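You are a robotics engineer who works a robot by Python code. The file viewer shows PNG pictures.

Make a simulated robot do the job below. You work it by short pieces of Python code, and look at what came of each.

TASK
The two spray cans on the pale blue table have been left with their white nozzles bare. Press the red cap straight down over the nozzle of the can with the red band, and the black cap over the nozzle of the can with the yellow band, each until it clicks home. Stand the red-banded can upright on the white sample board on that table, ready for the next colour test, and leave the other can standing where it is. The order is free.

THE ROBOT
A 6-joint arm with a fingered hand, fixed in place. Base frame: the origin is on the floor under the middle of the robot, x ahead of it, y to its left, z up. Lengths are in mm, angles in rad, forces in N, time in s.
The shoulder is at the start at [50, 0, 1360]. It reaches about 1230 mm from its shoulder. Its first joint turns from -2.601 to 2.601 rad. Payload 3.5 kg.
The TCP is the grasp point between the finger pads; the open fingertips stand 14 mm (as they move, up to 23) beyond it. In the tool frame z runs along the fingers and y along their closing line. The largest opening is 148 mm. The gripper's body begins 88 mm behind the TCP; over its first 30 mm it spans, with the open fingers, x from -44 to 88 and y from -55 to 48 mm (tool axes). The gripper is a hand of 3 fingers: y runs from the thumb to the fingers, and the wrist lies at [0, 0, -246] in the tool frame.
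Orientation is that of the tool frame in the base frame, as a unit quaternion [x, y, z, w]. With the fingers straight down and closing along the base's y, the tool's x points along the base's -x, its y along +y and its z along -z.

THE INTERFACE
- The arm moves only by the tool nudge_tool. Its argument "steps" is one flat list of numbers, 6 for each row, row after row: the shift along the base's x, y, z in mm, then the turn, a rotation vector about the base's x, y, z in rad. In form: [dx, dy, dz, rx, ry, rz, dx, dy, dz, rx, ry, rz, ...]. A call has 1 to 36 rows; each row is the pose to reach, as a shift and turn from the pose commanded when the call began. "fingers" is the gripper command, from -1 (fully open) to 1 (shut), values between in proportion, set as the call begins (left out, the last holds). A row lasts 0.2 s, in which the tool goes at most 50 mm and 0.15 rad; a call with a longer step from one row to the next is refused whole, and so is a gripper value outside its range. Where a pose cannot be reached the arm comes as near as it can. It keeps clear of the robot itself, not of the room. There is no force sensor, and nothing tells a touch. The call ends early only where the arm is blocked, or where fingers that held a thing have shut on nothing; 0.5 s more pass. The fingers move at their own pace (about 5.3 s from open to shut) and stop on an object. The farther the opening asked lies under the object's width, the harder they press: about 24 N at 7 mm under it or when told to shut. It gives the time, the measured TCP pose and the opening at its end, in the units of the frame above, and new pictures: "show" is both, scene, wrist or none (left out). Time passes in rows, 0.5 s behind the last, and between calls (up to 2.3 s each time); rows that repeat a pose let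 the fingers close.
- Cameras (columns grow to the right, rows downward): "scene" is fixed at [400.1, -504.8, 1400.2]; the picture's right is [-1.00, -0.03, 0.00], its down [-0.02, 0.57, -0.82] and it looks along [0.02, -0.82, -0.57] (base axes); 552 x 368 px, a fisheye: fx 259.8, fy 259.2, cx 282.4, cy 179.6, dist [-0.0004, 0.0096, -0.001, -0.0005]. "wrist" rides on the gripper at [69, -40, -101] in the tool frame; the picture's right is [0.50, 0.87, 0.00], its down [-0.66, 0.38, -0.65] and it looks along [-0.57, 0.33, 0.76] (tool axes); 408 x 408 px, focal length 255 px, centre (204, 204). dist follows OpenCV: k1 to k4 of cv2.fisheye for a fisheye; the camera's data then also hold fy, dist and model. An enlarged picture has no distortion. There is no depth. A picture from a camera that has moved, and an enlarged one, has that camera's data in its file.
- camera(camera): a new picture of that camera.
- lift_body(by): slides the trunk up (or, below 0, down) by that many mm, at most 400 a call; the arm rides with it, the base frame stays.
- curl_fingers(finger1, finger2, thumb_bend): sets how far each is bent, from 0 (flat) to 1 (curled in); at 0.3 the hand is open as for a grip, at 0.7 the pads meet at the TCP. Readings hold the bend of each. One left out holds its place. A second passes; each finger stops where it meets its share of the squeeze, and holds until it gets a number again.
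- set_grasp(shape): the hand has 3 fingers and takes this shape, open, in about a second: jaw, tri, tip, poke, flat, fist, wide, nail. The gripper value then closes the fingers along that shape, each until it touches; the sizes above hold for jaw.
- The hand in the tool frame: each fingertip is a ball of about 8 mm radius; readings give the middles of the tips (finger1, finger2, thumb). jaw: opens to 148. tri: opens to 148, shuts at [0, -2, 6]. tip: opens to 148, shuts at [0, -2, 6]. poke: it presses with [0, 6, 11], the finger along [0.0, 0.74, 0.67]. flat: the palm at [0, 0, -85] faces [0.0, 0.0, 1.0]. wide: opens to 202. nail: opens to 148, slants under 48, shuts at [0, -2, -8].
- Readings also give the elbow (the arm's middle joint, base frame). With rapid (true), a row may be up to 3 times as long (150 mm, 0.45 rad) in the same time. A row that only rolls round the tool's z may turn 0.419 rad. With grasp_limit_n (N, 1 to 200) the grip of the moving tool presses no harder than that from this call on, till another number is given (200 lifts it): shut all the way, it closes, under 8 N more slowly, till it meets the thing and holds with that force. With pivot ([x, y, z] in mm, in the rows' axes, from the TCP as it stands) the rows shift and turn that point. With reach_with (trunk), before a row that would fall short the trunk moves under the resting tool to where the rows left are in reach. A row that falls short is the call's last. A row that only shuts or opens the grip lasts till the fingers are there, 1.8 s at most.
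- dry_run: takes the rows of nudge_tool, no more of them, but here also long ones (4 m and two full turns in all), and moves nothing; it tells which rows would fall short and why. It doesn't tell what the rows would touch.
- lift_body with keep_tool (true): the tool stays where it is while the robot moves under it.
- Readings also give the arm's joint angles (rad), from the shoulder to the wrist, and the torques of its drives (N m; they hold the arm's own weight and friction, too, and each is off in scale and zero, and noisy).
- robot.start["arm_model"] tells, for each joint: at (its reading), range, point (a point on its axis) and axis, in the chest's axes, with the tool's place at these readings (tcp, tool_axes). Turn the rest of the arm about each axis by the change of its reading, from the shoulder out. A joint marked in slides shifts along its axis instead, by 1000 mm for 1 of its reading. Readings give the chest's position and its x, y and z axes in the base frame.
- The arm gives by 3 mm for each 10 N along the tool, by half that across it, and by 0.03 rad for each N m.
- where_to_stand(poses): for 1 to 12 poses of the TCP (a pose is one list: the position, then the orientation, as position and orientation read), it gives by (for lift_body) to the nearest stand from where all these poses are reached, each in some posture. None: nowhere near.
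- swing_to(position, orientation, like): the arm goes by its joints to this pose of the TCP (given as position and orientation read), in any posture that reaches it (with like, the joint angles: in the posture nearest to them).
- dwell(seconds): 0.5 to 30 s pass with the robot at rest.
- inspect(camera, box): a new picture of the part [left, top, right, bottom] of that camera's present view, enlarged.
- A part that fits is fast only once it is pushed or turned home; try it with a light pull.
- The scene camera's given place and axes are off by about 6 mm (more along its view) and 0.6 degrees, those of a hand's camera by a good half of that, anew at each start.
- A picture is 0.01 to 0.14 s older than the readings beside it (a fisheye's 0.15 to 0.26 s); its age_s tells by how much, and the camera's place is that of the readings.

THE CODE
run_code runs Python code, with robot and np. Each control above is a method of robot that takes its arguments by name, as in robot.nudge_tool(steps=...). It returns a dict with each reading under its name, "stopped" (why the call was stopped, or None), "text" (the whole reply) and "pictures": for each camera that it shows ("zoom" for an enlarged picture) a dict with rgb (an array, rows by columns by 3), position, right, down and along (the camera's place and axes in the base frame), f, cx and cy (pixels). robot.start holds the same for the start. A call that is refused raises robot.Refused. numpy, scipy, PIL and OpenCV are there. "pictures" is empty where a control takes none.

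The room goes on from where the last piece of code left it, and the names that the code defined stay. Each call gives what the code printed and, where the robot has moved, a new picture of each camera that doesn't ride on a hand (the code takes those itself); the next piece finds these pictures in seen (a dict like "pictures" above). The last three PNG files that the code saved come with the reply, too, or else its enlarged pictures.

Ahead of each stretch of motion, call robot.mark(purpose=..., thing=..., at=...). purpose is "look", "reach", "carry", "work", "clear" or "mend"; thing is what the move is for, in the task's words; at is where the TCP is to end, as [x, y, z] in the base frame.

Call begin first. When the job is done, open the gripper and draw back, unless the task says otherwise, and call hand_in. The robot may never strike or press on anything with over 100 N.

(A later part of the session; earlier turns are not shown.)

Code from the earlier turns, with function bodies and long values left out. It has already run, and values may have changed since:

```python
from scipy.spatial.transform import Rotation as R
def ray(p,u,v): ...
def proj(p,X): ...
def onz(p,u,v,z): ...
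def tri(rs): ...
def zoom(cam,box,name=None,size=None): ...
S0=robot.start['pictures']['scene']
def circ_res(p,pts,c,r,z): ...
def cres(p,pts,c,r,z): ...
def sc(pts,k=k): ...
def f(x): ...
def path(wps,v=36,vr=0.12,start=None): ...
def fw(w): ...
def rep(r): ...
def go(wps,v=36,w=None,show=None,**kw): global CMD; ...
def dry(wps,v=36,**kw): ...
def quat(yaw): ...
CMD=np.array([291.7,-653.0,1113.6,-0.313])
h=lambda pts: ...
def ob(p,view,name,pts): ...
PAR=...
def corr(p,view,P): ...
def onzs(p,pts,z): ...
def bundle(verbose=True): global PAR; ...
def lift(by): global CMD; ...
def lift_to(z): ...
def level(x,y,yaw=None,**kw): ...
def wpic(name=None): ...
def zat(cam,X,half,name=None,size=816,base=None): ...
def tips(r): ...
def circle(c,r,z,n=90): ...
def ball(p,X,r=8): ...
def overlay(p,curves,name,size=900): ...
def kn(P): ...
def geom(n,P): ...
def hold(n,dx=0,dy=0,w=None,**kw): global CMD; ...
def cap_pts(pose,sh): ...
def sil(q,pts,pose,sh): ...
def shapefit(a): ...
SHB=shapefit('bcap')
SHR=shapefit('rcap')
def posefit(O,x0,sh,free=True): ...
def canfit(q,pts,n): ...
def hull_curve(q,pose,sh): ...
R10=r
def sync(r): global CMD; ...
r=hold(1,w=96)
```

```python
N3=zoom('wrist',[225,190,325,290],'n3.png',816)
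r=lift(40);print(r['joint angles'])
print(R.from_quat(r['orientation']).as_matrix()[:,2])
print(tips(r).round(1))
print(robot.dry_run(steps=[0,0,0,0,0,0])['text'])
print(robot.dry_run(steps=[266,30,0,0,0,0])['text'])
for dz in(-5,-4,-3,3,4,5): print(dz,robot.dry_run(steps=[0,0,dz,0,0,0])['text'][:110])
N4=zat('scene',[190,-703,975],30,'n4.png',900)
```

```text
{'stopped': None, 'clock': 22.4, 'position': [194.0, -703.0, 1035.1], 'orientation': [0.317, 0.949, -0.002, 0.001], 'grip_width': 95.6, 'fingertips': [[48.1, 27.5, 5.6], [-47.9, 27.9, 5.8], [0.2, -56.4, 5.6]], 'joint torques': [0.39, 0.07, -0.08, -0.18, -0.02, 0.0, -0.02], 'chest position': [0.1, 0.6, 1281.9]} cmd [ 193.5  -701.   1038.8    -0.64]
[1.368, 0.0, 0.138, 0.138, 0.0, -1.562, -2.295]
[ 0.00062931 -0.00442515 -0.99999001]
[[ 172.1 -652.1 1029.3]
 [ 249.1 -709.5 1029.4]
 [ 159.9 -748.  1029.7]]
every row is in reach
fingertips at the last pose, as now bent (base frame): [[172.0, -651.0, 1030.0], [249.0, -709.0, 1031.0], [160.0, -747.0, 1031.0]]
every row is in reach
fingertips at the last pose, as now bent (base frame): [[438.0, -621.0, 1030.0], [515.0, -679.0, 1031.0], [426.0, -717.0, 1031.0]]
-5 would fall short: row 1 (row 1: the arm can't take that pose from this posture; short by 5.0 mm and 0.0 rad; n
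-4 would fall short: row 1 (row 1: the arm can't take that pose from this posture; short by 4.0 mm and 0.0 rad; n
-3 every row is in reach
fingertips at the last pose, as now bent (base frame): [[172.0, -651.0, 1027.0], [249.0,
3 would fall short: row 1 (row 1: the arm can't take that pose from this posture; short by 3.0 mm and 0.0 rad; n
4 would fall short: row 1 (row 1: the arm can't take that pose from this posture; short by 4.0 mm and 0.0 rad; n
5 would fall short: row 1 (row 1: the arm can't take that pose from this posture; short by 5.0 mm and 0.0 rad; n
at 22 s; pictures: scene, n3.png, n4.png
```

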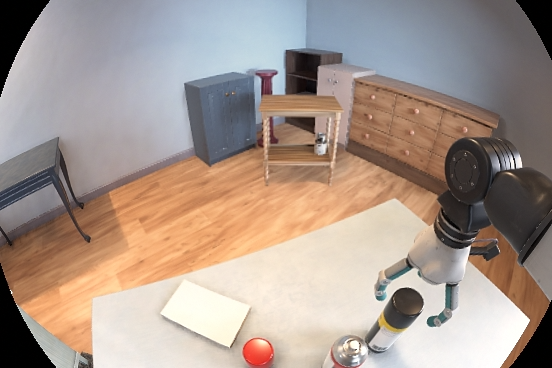

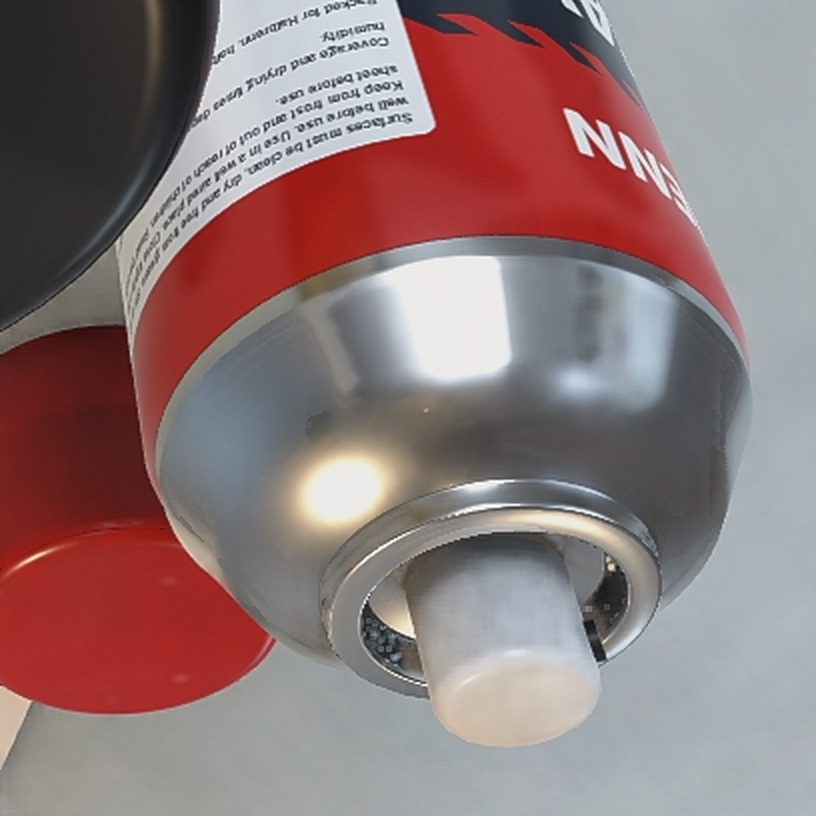

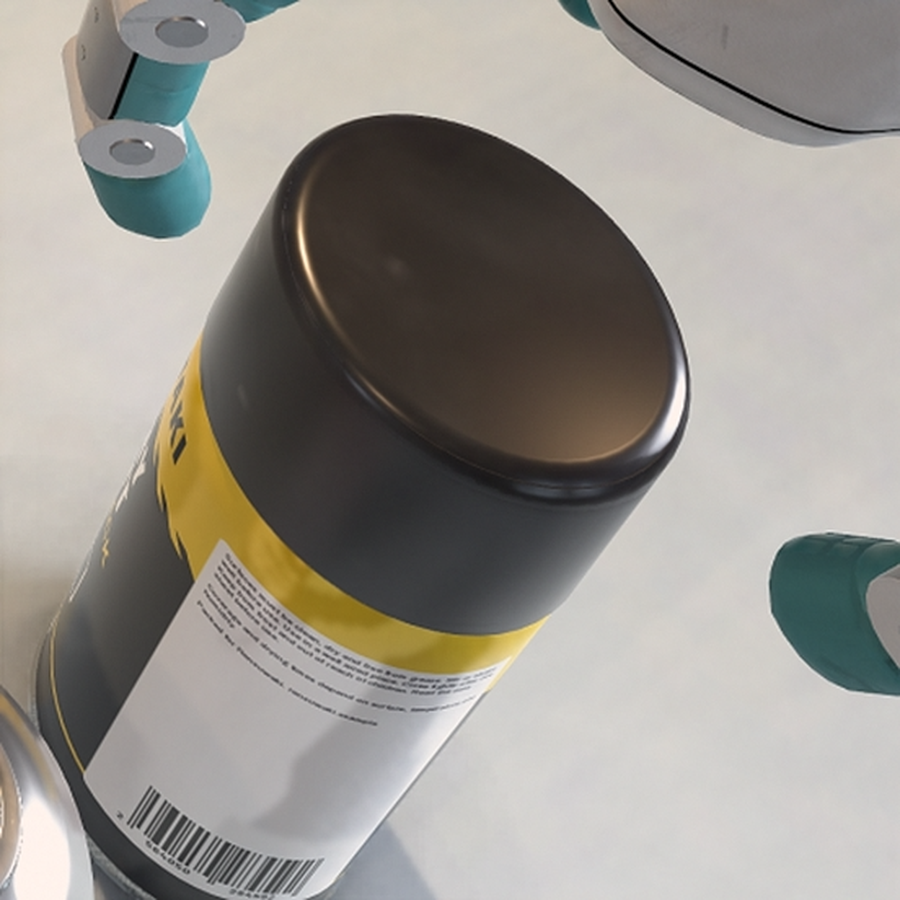

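```python
ob(N3,'w13','red_sh',h([(156,460),(185,375),(270,298),(380,250),(490,236),(600,247),(690,290),(742,355)]))
CMD=np.array([193.6,-702.3,1036.0,-0.645])
robot.mark(purpose='reach',thing='red cap',at=[460,-672.7,839])
rows=path([[459.3,-672.7,CMD[2],-0.645]],v=42)
rows[:,3]=0.005*rows[:,0]/rows[-1,0]
r=robot.nudge_tool(steps=[float(x) for x in rows.ravel()]);CMD[:2]=[459.3,-672.7];rep(r);print(r['joint angles'])
O1=zat('wrist',[460,-672.7,840],55,'o1.png')
O2=zoom('scene',[150,100,420,368],'o2.png',900)
```

```text
{'stopped': None, 'clock': 24.6, 'position': [459.7, -673.8, 1035.6], 'orientation': [0.316, 0.949, 0.0, 0.001], 'grip_width': 95.6, 'fingertips': [[48.1, 27.5, 5.6], [-47.9, 27.9, 5.8], [0.2, -56.4, 5.6]], 'joint torques': [0.43, 0.08, -0.24, -0.4, 0.05, 0.09, -0.06], 'chest position': [0.0, 0.7, 1282.2]} cmd [ 459.3  -672.7  1036.     -0.64]
[1.025, 0.0, 0.175, 0.175, 0.002, -1.571, -1.951]
at 25 s; pictures: scene, o1.png, o2.png
```

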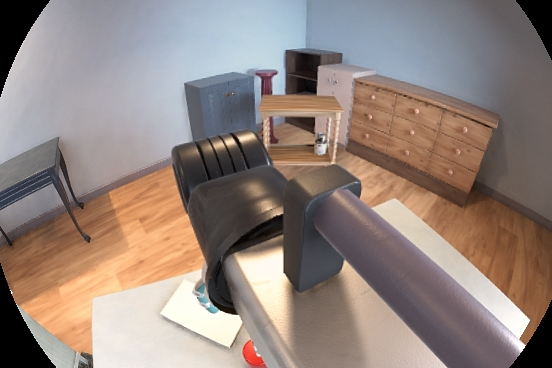

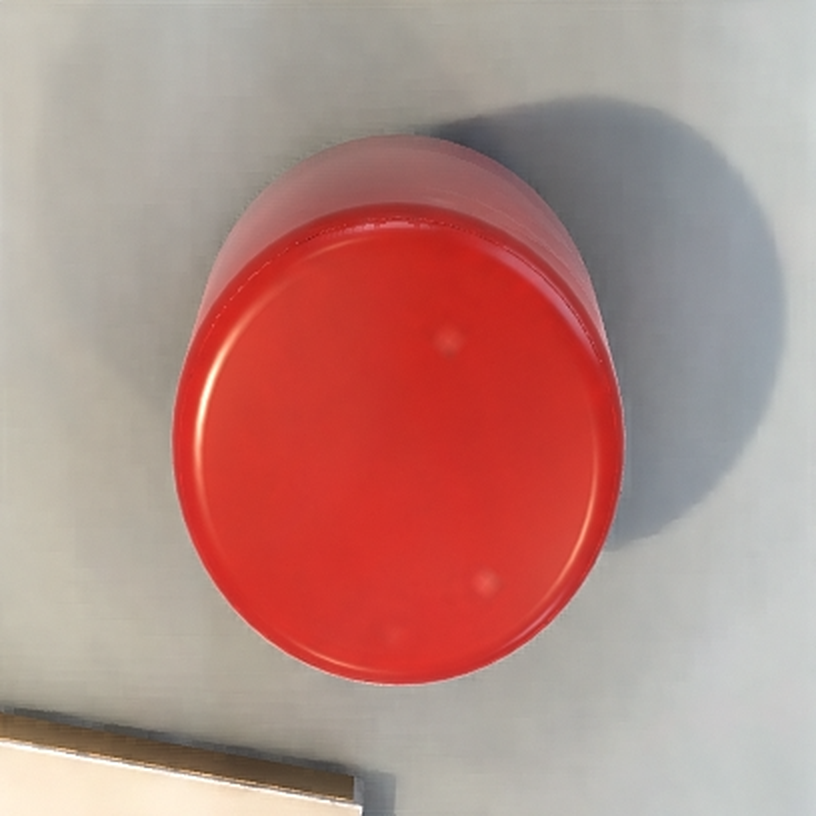

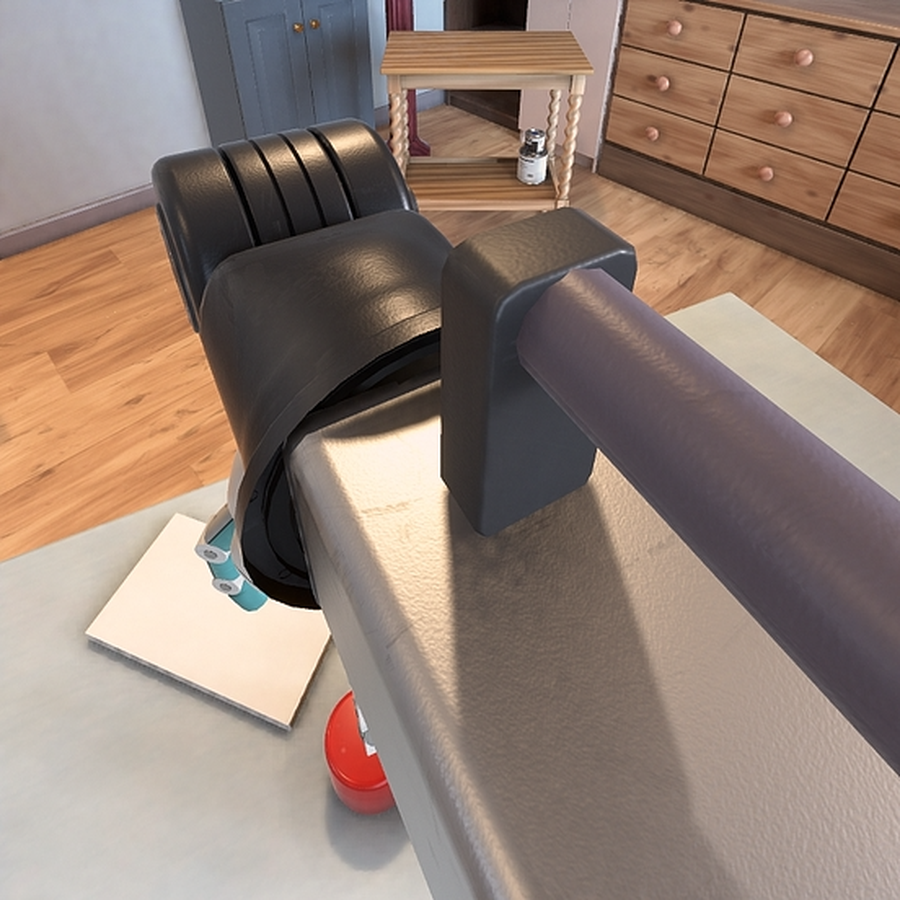

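```python
ob(O1,'w14','rcap_top',h([(172,445),(195,550),(270,640),(395,685),(520,645),(598,555),(625,445)]))
ob(O1,'w14','rcap_bot',h([(400,134),(315,156),(245,213),(485,156),(555,215)]))
bundle(False)
a=np.radians(173);e=np.array([np.cos(a),np.sin(a),0]);n=np.array([-e[1],e[0],0]);c=np.array([194,-703,1035.])
for uv in[(499,247),(495,235),(486,240),(490,255)]:
    o_,d=ray(S0,*uv);X=o_+d*((c-o_)@n)/(d@n);print(((X-c)@e).round(),(X-c)[2].round())
```

```text
zt 805.9(0.8), rcx 459.7(0.6), rcy -672.6(0.5), bcx 290.1(0.5), bcy -813.1(0.4), rcr 31.8(0.2), bcr 32.1(0.1), rch 48.6(0.7), bch 48.3(0.6), redx 293.9(0.5), redy -643.8(0.4), yelx 190.4(0.5), yely -702.7(0.4), redr 31.4(0.1), yelr 30.8(0.1), redh 144.3(0.7), yelh 143.5(0.8), redrr 16.5(0.1), yelrr 16.6(0.1), redd 21.4(0.6), yeld 21.4(0.6), bdh 11.9(0.5), bd0x 681.3(1.1), bd0y -861.1(0.9), bd1x 491.0(0.8), bd1y -800.9(0.6), bd2x 526.8(0.8), bd2y -688.0(0.7), bd3x 716.6(1.2), bd3y -746.5(0.9), St0 -4.7(1.2), Sr0 1.4(1.5), Wt0 2.4(0.4), Wr0 -1.9(1.2), St1 2.6(1.1), Sr1 -5.8(1.9), Wt1 -2.6(0.5), Wr1 2.0(1.6), St2 -1.4(1.0), Sr2 -4.4(1.5), Wt2 -1.9(0.7), Wr2 -6.0(1.4), dbot 1.1(0.2)
108.0 124.0
83.0 148.0
72.0 138.0
101.0 106.0
at 25 s; pictures: none, as the robot has not moved
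```

```python
r=lift_to(839)
r=hold(2,w=0);R15=r
W15=wpic('w15.png')
```

```text
{'stopped': None, 'clock': 27.3, 'position': [460.0, -673.4, 838.6], 'orientation': [0.316, 0.949, 0.0, 0.001], 'grip_width': 95.6, 'fingertips': [[48.1, 27.5, 5.6], [-47.9, 27.9, 5.8], [0.2, -56.4, 5.6]], 'joint torques': [0.02, 0.08, 0.19, 0.12, -0.02, 0.0, 0.01], 'chest position': [-1.0, -0.2, 1085.3]} cmd [ 459.3  -672.7   839.     -0.64]
{'stopped': None, 'clock': 29.4, 'position': [460.0, -673.4, 838.6], 'orientation': [0.316, 0.949, 0.0, 0.001], 'grip_width': 60.4, 'fingertips': [[31.6, 17.9, 5.4], [-33.3, 19.1, 5.2], [-0.5, -37.6, 5.9]], 'joint torques': [0.07, 0.08, 0.3, -0.11, -0.01, -0.01, 0.0], 'chest position': [-1.0, -0.2, 1085.4]} cmd [ 459.3  -672.7   839.     -0.64]
at 29 s; pictures: scene, w15.png
```

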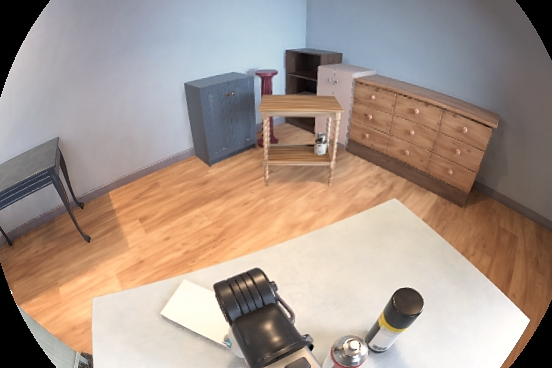

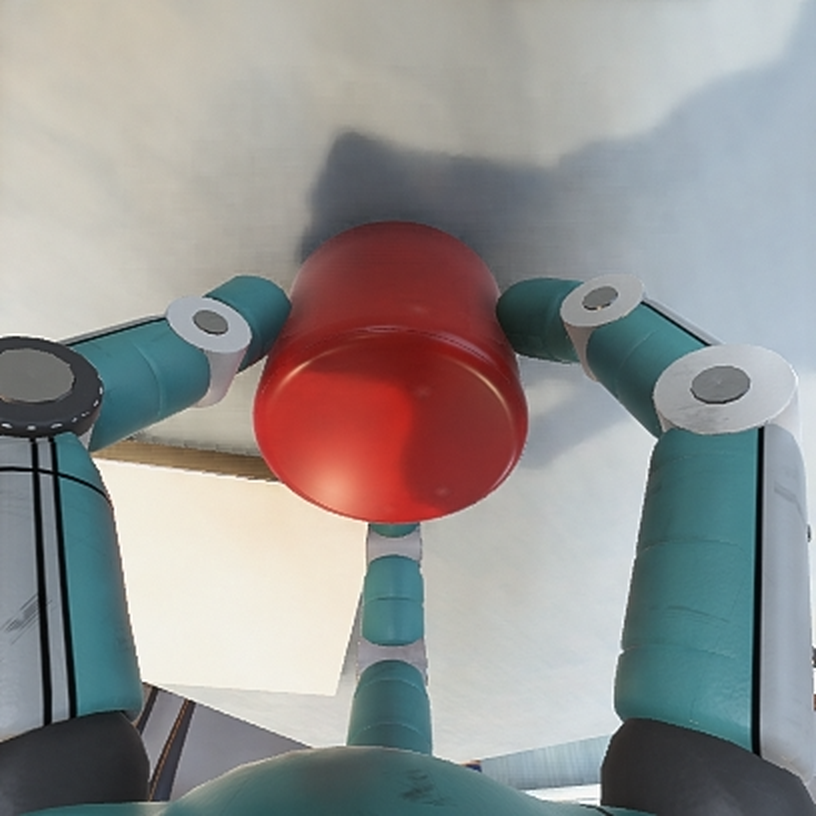

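```python
robot.mark(purpose='carry',thing='red cap',at=[294,-644,1035])
r=lift_to(1035)
r=level(293.5,-643.4,-0.3,v=38);R16=r
P1=zoom('wrist',[95,65,300,270],'p1.png',816)
P2=zoom('scene',[315,298,385,368],'p2.png',900)
```

```text
{'stopped': None, 'clock': 32.2, 'position': [460.0, -672.3, 1036.2], 'orientation': [0.316, 0.949, 0.0, 0.001], 'grip_width': 60.4, 'fingertips': [[31.6, 17.9, 5.4], [-33.3, 19.1, 5.2], [-0.5, -37.6, 5.9]], 'joint torques': [0.14, 0.07, -0.08, -0.24, -0.01, 0.0, 0.0], 'chest position': [-0.6, 0.5, 1280.9]} cmd [ 459.3  -672.7  1035.     -0.64]
{'stopped': None, 'clock': 33.9, 'position': [294.8, -643.3, 1036.0], 'orientation': [0.15, 0.989, 0.0, -0.002], 'grip_width': 60.4, 'fingertips': [[32.2, 18.6, 5.2], [-33.3, 19.1, 5.2], [-0.5, -37.6, 5.9]], 'joint torques': [-0.41, 0.08, 0.22, 0.1, -0.11, -0.08, 0.06], 'chest position': [-0.6, 0.4, 1280.8]} cmd [ 293.5 -643.4 1035.    -0.3]
at 34 s; pictures: scene, p1.png, p2.png
```

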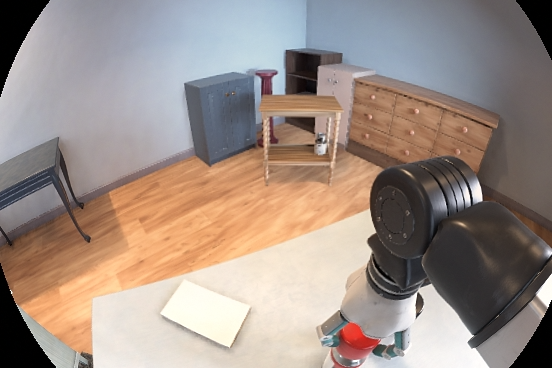

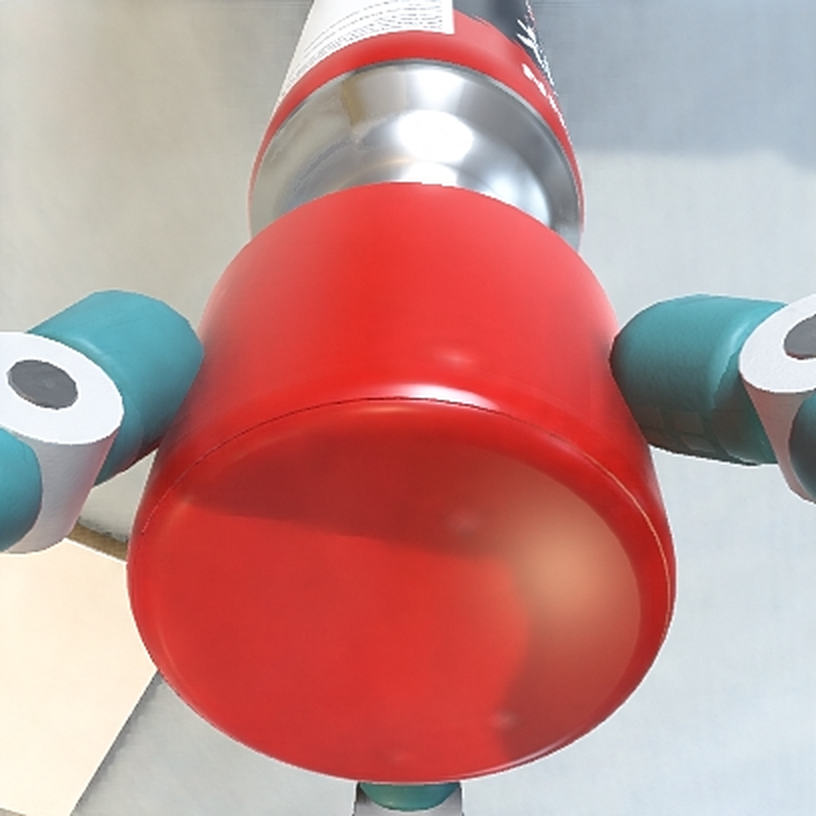

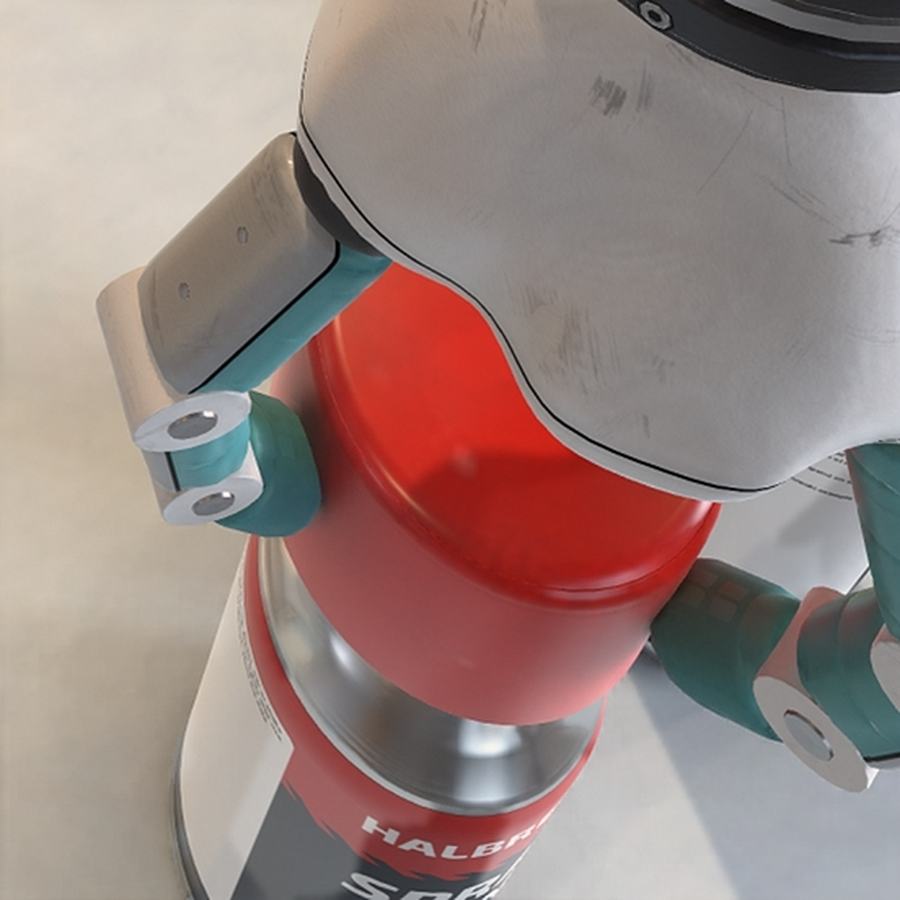

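```python
rsh=h([(252,195),(272,135),(330,80),(410,58),(490,78),(545,122),(575,185)])
ob(P1,'w16','red_sh',rsh);bundle(False)
qw=corr(P1,'w16',PAR);qs=corr(P2,'s',PAR)
pwr=h([(405,182),(320,198),(255,237),(215,288),(160,440),(490,196),(555,232),(600,285),(655,470),(127,572),(150,662),(215,731),(305,771),(400,783),(505,771),(590,735),(655,670),(677,585)])
ps=sc([(285,545),(330,622),(410,693),(520,725),(590,705),(630,667),(718,520),(280,375)])
SH=(SHB+SHR)/2
P16=posefit([(qw,pwr,0),(qs,ps,1)],[294,-644,1002],SH)
canfit(qw,rsh,'red_sh');canfit(qs,sc([(259,580),(280,660),(335,745),(410,800),(490,815),(555,790),(595,738)]),'red_sh')
```

```text
zt 805.9(0.8), rcx 459.6(0.6), rcy -672.6(0.5), bcx 290.1(0.5), bcy -813.2(0.4), rcr 31.8(0.2), bcr 32.1(0.1), rch 48.6(0.7), bch 48.3(0.6), redx 293.9(0.5), redy -643.9(0.4), yelx 190.3(0.4), yely -702.8(0.4), redr 31.4(0.1), yelr 30.8(0.1), redh 144.2(0.7), yelh 143.5(0.8), redrr 16.5(0.1), yelrr 16.6(0.1), redd 21.4(0.6), yeld 21.5(0.6), bdh 11.8(0.5), bd0x 681.3(1.1), bd0y -861.0(0.9), bd1x 491.0(0.8), bd1y -800.9(0.6), bd2x 526.8(0.8), bd2y -688.0(0.7), bd3x 716.5(1.2), bd3y -746.4(0.9), St0 -4.5(1.2), Sr0 1.4(1.5), Wt0 2.4(0.4), Wr0 -1.8(1.2), St1 2.7(1.1), Sr1 -6.0(1.9), Wt1 -2.5(0.5), Wr1 2.1(1.5), St2 -1.3(1.0), Sr2 -4.5(1.5), Wt2 -1.9(0.7), Wr2 -6.2(1.4), dbot 1.1(0.2)
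pose [ 295.646 -643.54  1001.948   -0.       0.005    1.903   -0.013   -0.478] sd [0.161 0.163 0.163 0.006 0.008 0.251 0.237 0.719] rms 0.19197169460010277
red_sh [ 293.74 -643.89] [-0.34  0.04  0.06  0.17 -0.08 -0.03 -0.22]
red_sh [ 293.22 -644.24] [ 0.13  0.06 -0.01 -0.08 -0.08  0.03  0.19]
at 34 s; pictures: none, as the robot has not moved
```

```python
robot.mark(purpose='carry',thing='red cap',at=[294,-644,999])
r=lift(-36);R17=r
Q1=zoom('wrist',[95,65,300,270],'q1.png',816)
Q2=zoom('scene',[315,298,385,368],'q2.png',900)
```

```text
{'stopped': None, 'clock': 35.0, 'position': [294.1, -644.4, 1000.5], 'orientation': [0.15, 0.989, 0.0, -0.002], 'grip_width': 60.4, 'fingertips': [[32.2, 18.6, 5.2], [-33.3, 19.1, 5.2], [-0.5, -37.6, 5.9]], 'joint torques': [1.01, 0.08, -0.45, -0.57, -0.03, 0.08, -0.07], 'chest position': [-1.1, 0.4, 1245.0]} cmd [ 293.5 -643.4  999.    -0.3]
at 35 s; pictures: scene, q1.png, q2.png
```

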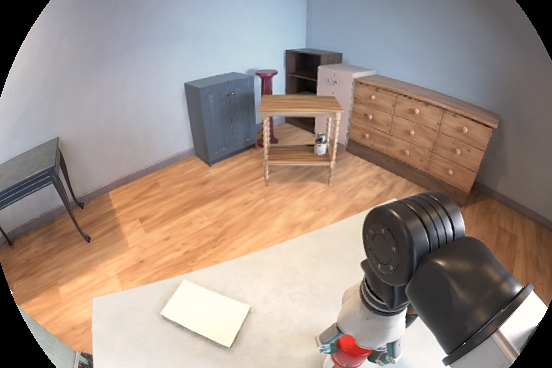

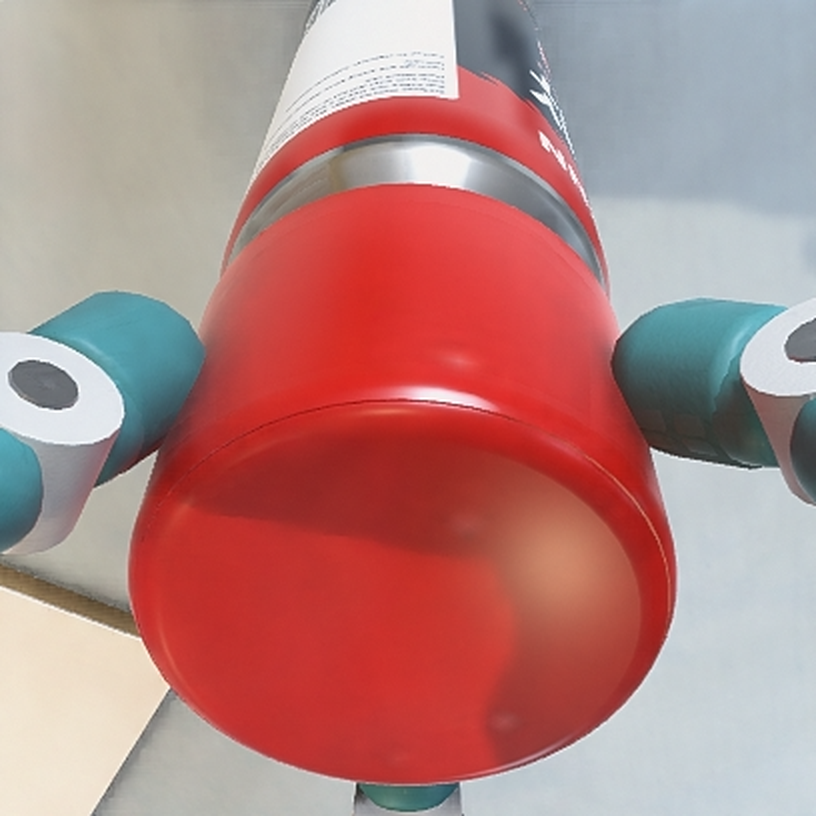

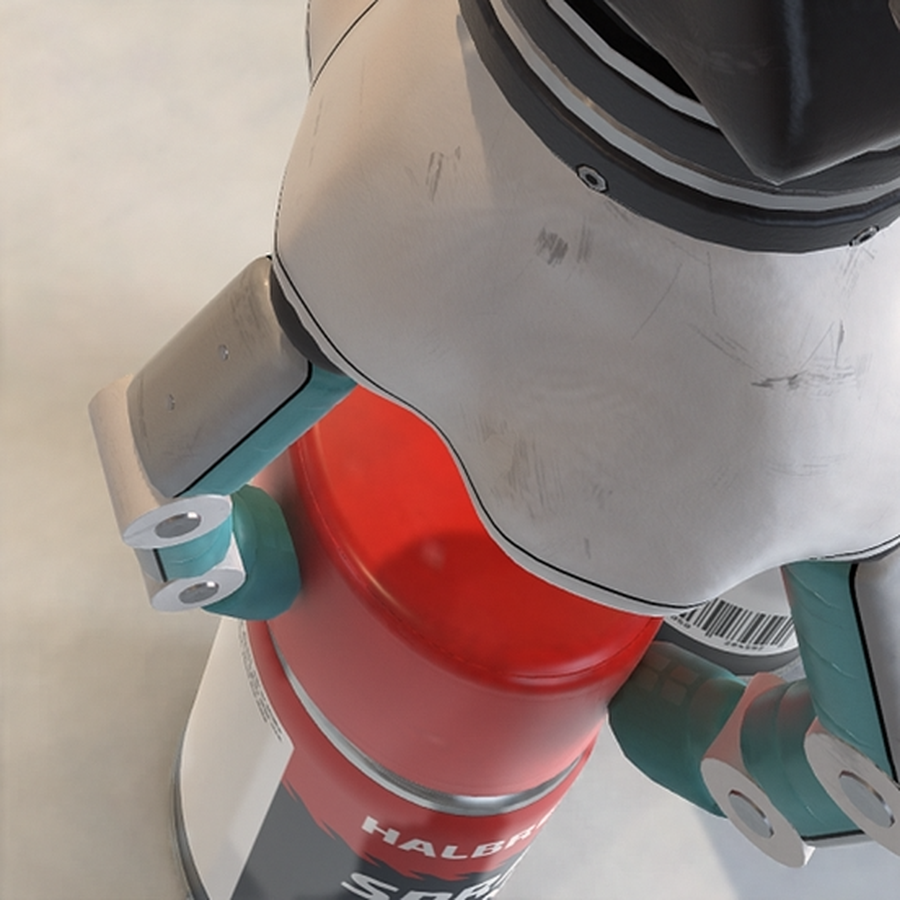

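```python
rsh=h([(228,265),(260,203),(325,152),(410,134),(495,151),(555,192),(595,255)])
ob(Q1,'w17','red_sh',rsh);bundle(False)
qw=corr(Q1,'w17',PAR);qs=corr(Q2,'s',PAR)
ps=sc([(268,625),(305,695),(380,765),(480,796),(550,780),(590,742),(660,622),(266,473)])
P17=posefit([(qw,np.array(pwr)+[0.5,0.7],0),(qs,ps,1)],[294,-644,966],SH)
canfit(qw,rsh,'red_sh');canfit(qs,sc([(280,660),(335,745),(410,800),(490,815),(555,790)]),'red_sh')
```

```text
zt 805.9(0.8), rcx 459.6(0.6), rcy -672.6(0.5), bcx 290.1(0.5), bcy -813.2(0.4), rcr 31.8(0.2), bcr 32.1(0.1), rch 48.6(0.7), bch 48.3(0.6), redx 293.9(0.5), redy -643.8(0.4), yelx 190.3(0.4), yely -702.8(0.4), redr 31.4(0.1), yelr 30.8(0.1), redh 144.1(0.7), yelh 143.5(0.8), redrr 16.5(0.1), yelrr 16.6(0.1), redd 21.5(0.6), yeld 21.4(0.6), bdh 11.8(0.5), bd0x 681.3(1.1), bd0y -861.1(0.9), bd1x 490.9(0.8), bd1y -800.9(0.6), bd2x 526.8(0.8), bd2y -688.0(0.6), bd3x 716.5(1.2), bd3y -746.5(0.9), St0 -4.5(1.2), Sr0 1.4(1.5), Wt0 2.4(0.4), Wr0 -1.8(1.2), St1 2.7(1.1), Sr1 -6.0(1.9), Wt1 -2.6(0.5), Wr1 2.0(1.5), St2 -1.3(1.0), Sr2 -4.4(1.5), Wt2 -1.9(0.6), Wr2 -6.1(1.4), dbot 1.2(0.2)
pose [ 295.367 -643.711  965.977   -0.003    0.025    0.062   -0.034   -0.855] sd [0.163 0.16  0.164 0.006 0.008 0.246 0.23  0.734] rms 0.28574889926213515
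red_sh [ 293.93 -643.83] [-0.23 -0.09  0.15  0.07  0.08 -0.04 -0.25]
red_sh [ 293.26 -644.26] [ 0.06 -0.   -0.05 -0.04  0.08]
at 35 s; pictures: none, as the robot has not moved
```

```python
robot.mark(purpose='work',thing='red cap',at=[292.6,-644.3,979])
hold(1,-1.5,-0.2)
r=lift(-21);R18=r
S1=zoom('wrist',[90,80,300,290],'s1.png',816)
S2=zoom('scene',[315,298,385,368],'s2.png',900)
```

```text
{'stopped': None, 'clock': 35.5, 'position': [293.2, -643.8, 999.2], 'orientation': [0.15, 0.989, 0.002, 0.002], 'grip_width': 60.4, 'fingertips': [[32.2, 18.6, 5.2], [-33.3, 19.1, 5.2], [-0.5, -37.6, 5.9]], 'joint torques': [0.37, 0.08, -0.15, -0.32, 0.0, 0.01, -0.04], 'chest position': [-1.2, 0.4, 1245.0]} cmd [ 292.  -643.6  999.    -0.3]
{'stopped': 'the arm was blocked; the commanded pose is now the measured one', 'clock': 36.8, 'position': [291.0, -642.1, 982.2], 'orientation': [0.149, 0.989, 0.0, 0.003], 'grip_width': 63.2, 'fingertips': [[31.3, 17.9, 3.7], [-32.8, 17.7, 4.4], [-0.5, -37.7, 5.0]], 'joint torques': [0.16, 0.08, -0.77, -0.99, 0.02, -0.07, -0.03], 'chest position': [-0.8, 3.5, 1224.7]} cmd [ 292.  -643.6  978.    -0.3]
at 37 s; pictures: scene, s1.png, s2.png
```

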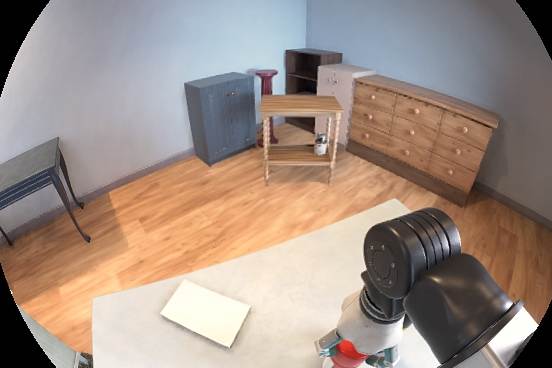

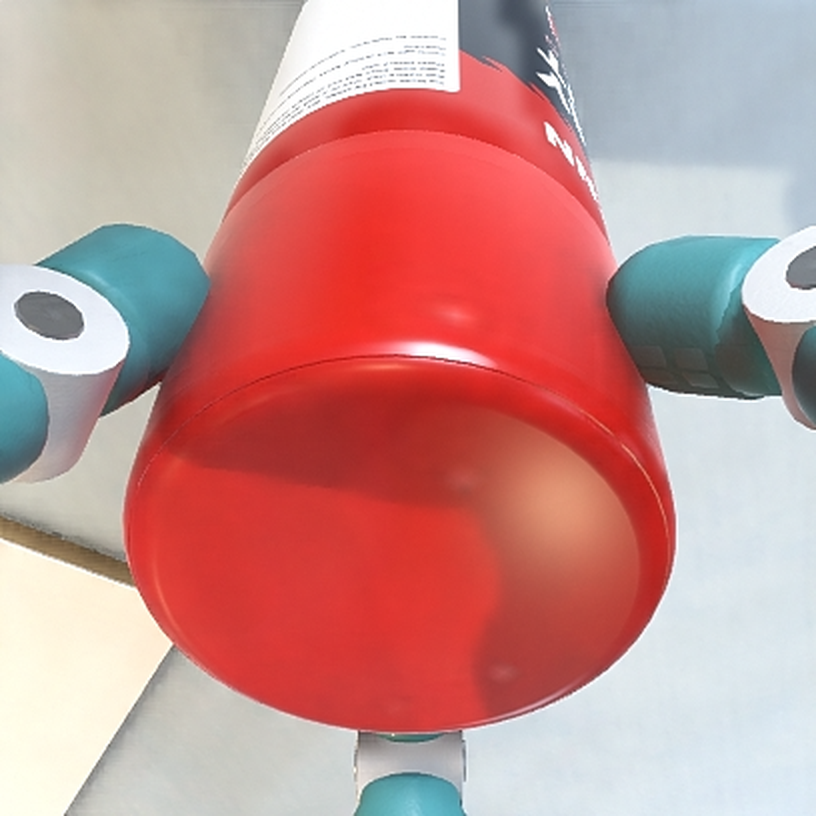

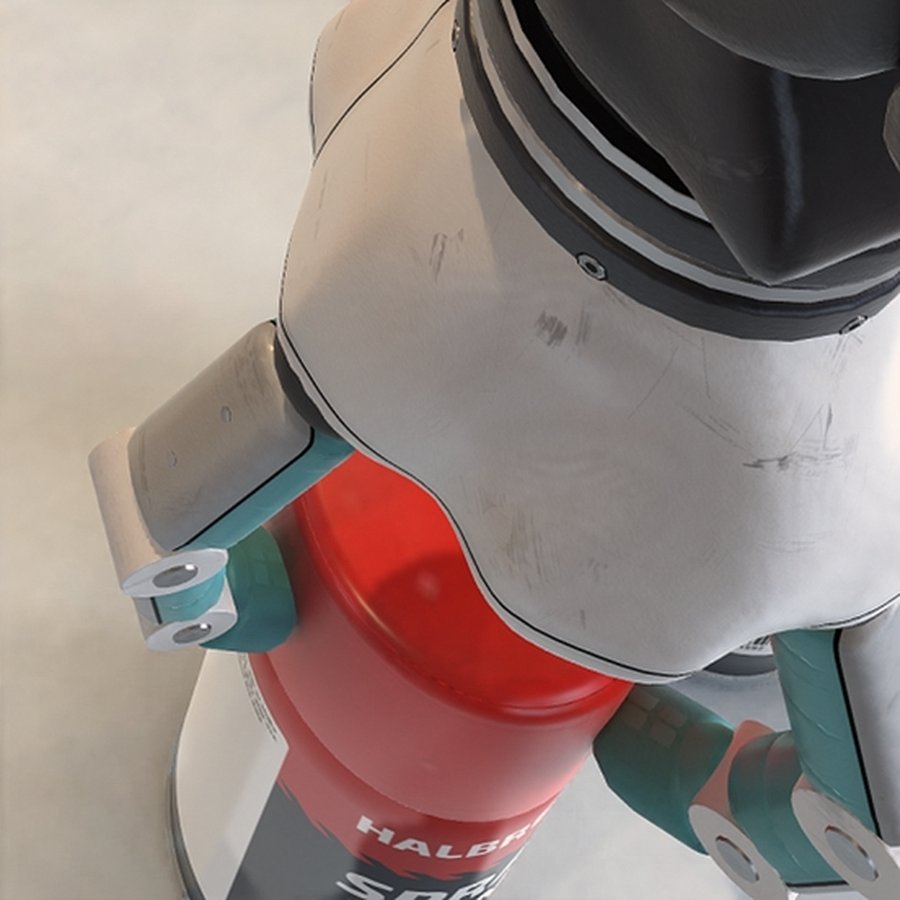

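```python
CMD=np.array([291.5,-644,979.0,-0.3])
robot.mark(purpose='work',thing='red cap',at=[292,-644,990])
r=lift(11);R19=r
T1=zoom('wrist',[90,80,300,290],'t1.png',816)
T2=zoom('scene',[315,298,385,368],'t2.png',900)
T3=wpic('t3.png')
```

```text
{'stopped': None, 'clock': 37.6, 'position': [294.4, -645.7, 989.1], 'orientation': [0.149, 0.989, 0.0, 0.003], 'grip_width': 62.1, 'fingertips': [[31.8, 18.2, 5.6], [-32.5, 17.4, 4.1], [0.3, -36.6, 4.3]], 'joint torques': [-0.19, 0.08, -0.21, -0.23, -0.05, 0.03, 0.02], 'chest position': [0.2, 0.1, 1236.1]} cmd [ 291.5 -644.   990.    -0.3]
at 38 s; pictures: scene, t1.png, t2.png, t3.png
```

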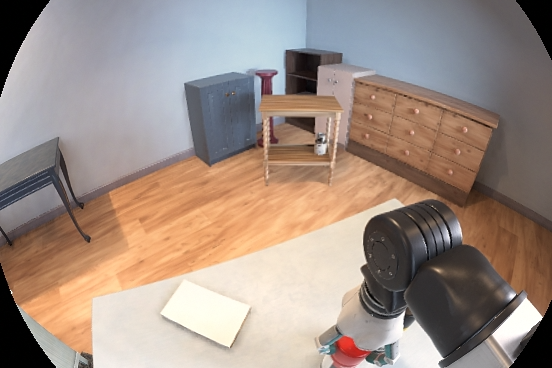

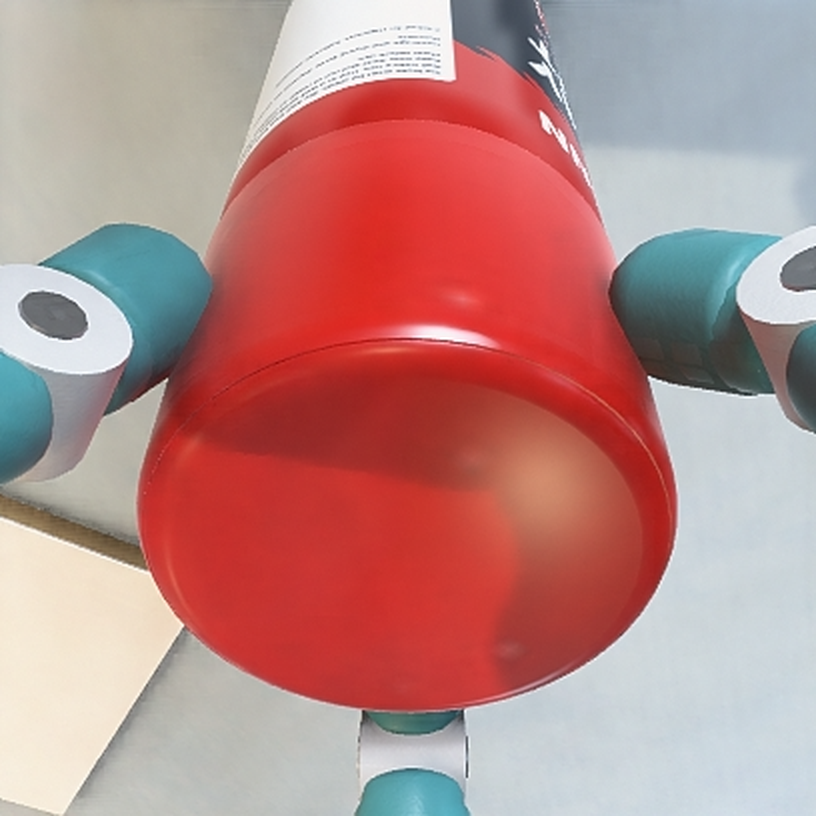

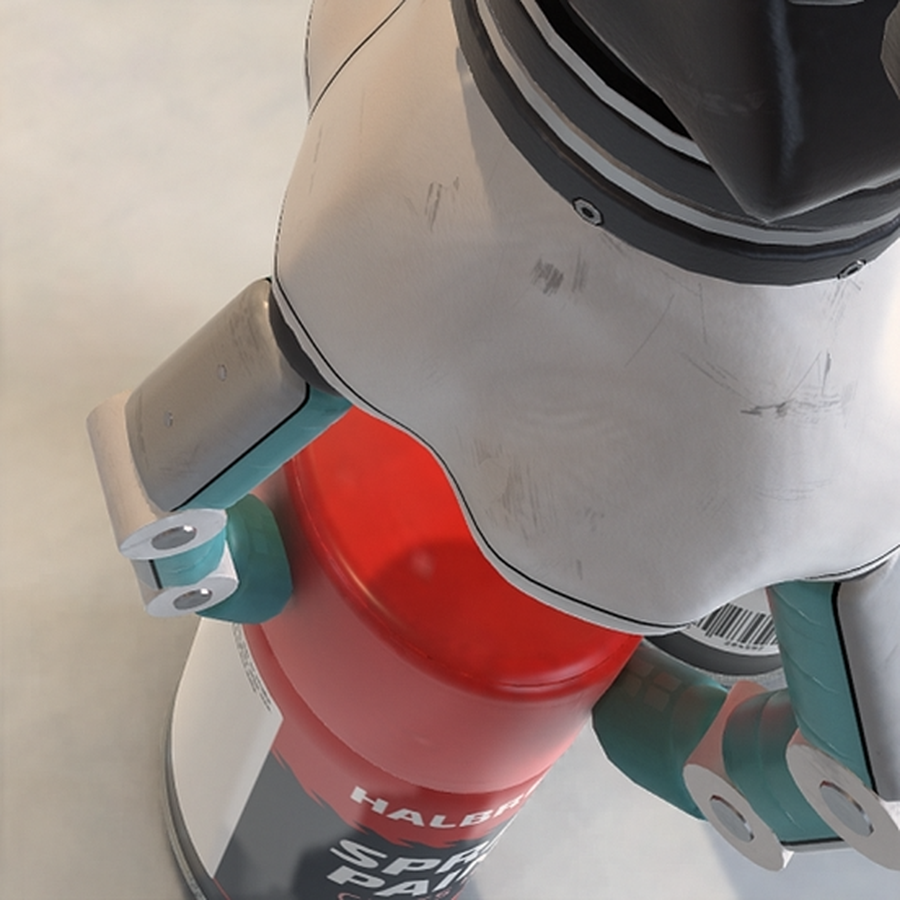

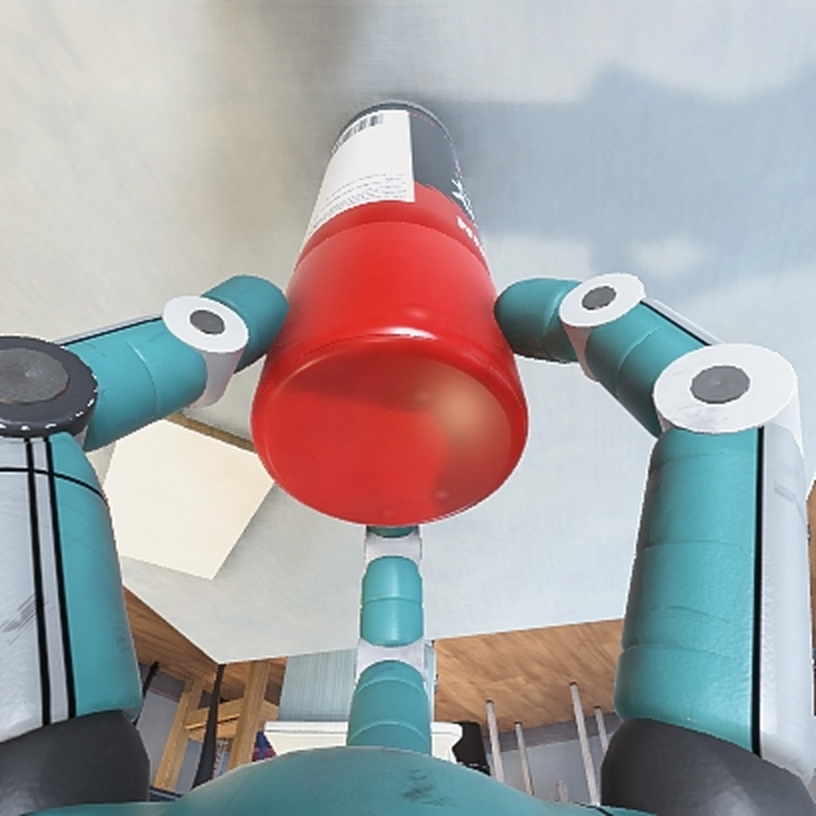

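```python
CMD=np.array([294.0,-645.3,989.6,-0.3])
robot.mark(purpose='carry',thing='red-banded can',at=[603,-774,995])
r=lift(24)
r=level(603,-774,v=26);R20=r
U1=wpic('u1.png')
U2=zoom('wrist',[130,35,270,175],'u2.png',816)
```

```text
{'stopped': None, 'clock': 38.7, 'position': [294.0, -645.7, 1014.8], 'orientation': [0.149, 0.989, 0.0, 0.003], 'grip_width': 61.8, 'fingertips': [[31.8, 18.2, 5.6], [-32.5, 17.4, 4.1], [0.3, -36.6, 4.3]], 'joint torques': [-0.06, 0.09, 0.23, 0.27, -0.01, 0.02, 0.0], 'chest position': [-0.1, 0.9, 1259.4]} cmd [ 294.  -645.3 1013.6   -0.3]
{'stopped': None, 'clock': 42.0, 'position': [603.0, -773.7, 1014.4], 'orientation': [0.15, 0.989, -0.001, 0.003], 'grip_width': 61.6, 'fingertips': [[30.6, 17.9, 4.9], [-34.2, 17.9, 5.3], [0.2, -38.5, 5.0]], 'joint torques': [0.48, 0.08, -0.06, -0.23, 0.02, 0.11, -0.04], 'chest position': [0.0, 0.8, 1259.4]} cmd [ 603.  -774.  1013.6   -0.3]
at 42 s; pictures: scene, u1.png, u2.png
```

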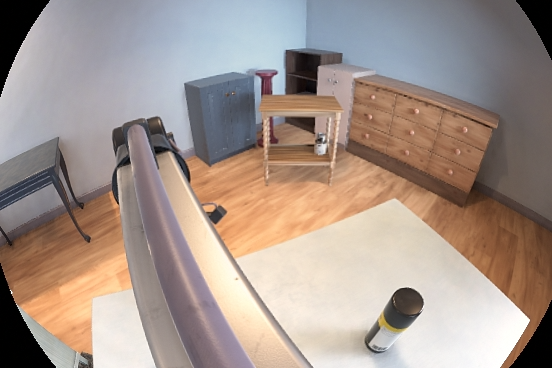

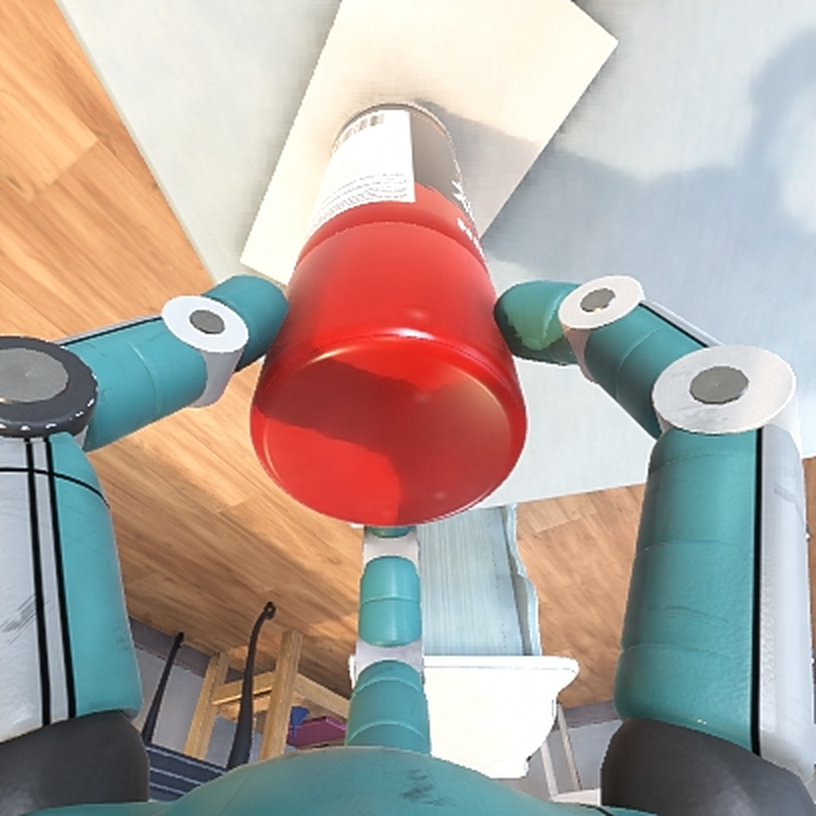

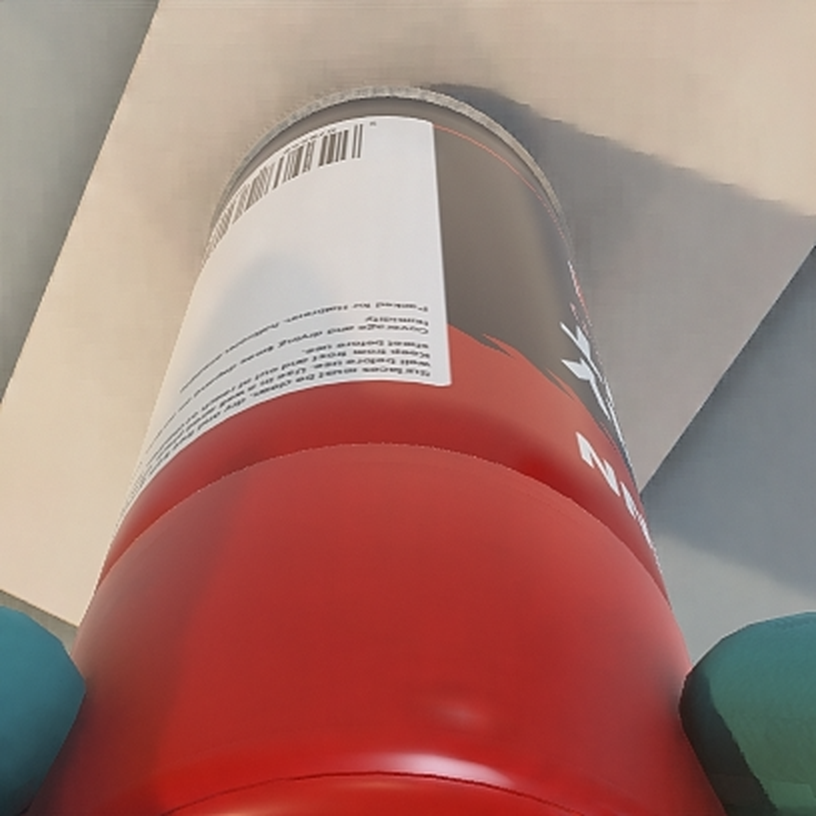

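```python
r=lift(-20);print(r['text'])
V2=zoom('wrist',[130,35,270,175],'v2.png',816)
```

```text
{'stopped': None, 'clock': 42.9, 'position': [601.6, -774.7, 995.5], 'orientation': [0.148, 0.989, -0.002, 0.004], 'grip_width': 62.0, 'fingertips': [[30.6, 17.9, 4.9], [-34.2, 17.9, 5.3], [0.2, -38.5, 5.0]], 'joint torques': [-1.19, 0.08, -1.79, -2.24, 0.12, -0.49, 0.02], 'chest position': [-0.5, 0.8, 1240.8]} cmd [ 603.  -774.   993.6   -0.3]
clock: 42.9
position: [601.6, -774.7, 995.5]
orientation: [0.148, 0.989, -0.002, 0.004]
grip_width: 62.0
shape: jaw
bend: [0.55, 0.54, 0.53]
fingertips: [[30.6, 17.9, 4.9], [-34.2, 17.9, 5.3], [0.2, -38.5, 5.0]]
joint angles: [0.953, 0.0, 0.255, 0.255, 0.005, -1.564, -2.225]
joint torques: [-1.19, 0.08, -1.79, -2.24, 0.12, -0.49, 0.02]
elbow: [540.4, -691.6, 1242.4]
trunk travel left (down, up): [-755.0, 215.0]
chest position: [-0.5, 0.8, 1240.8]
chest axes: [[1.0, -0.0002, 0.0007], [0.0002, 1.0, -0.0006], [-0.0007, 0.0006, 1.0]]
at 43 s; pictures: scene, v2.png
```

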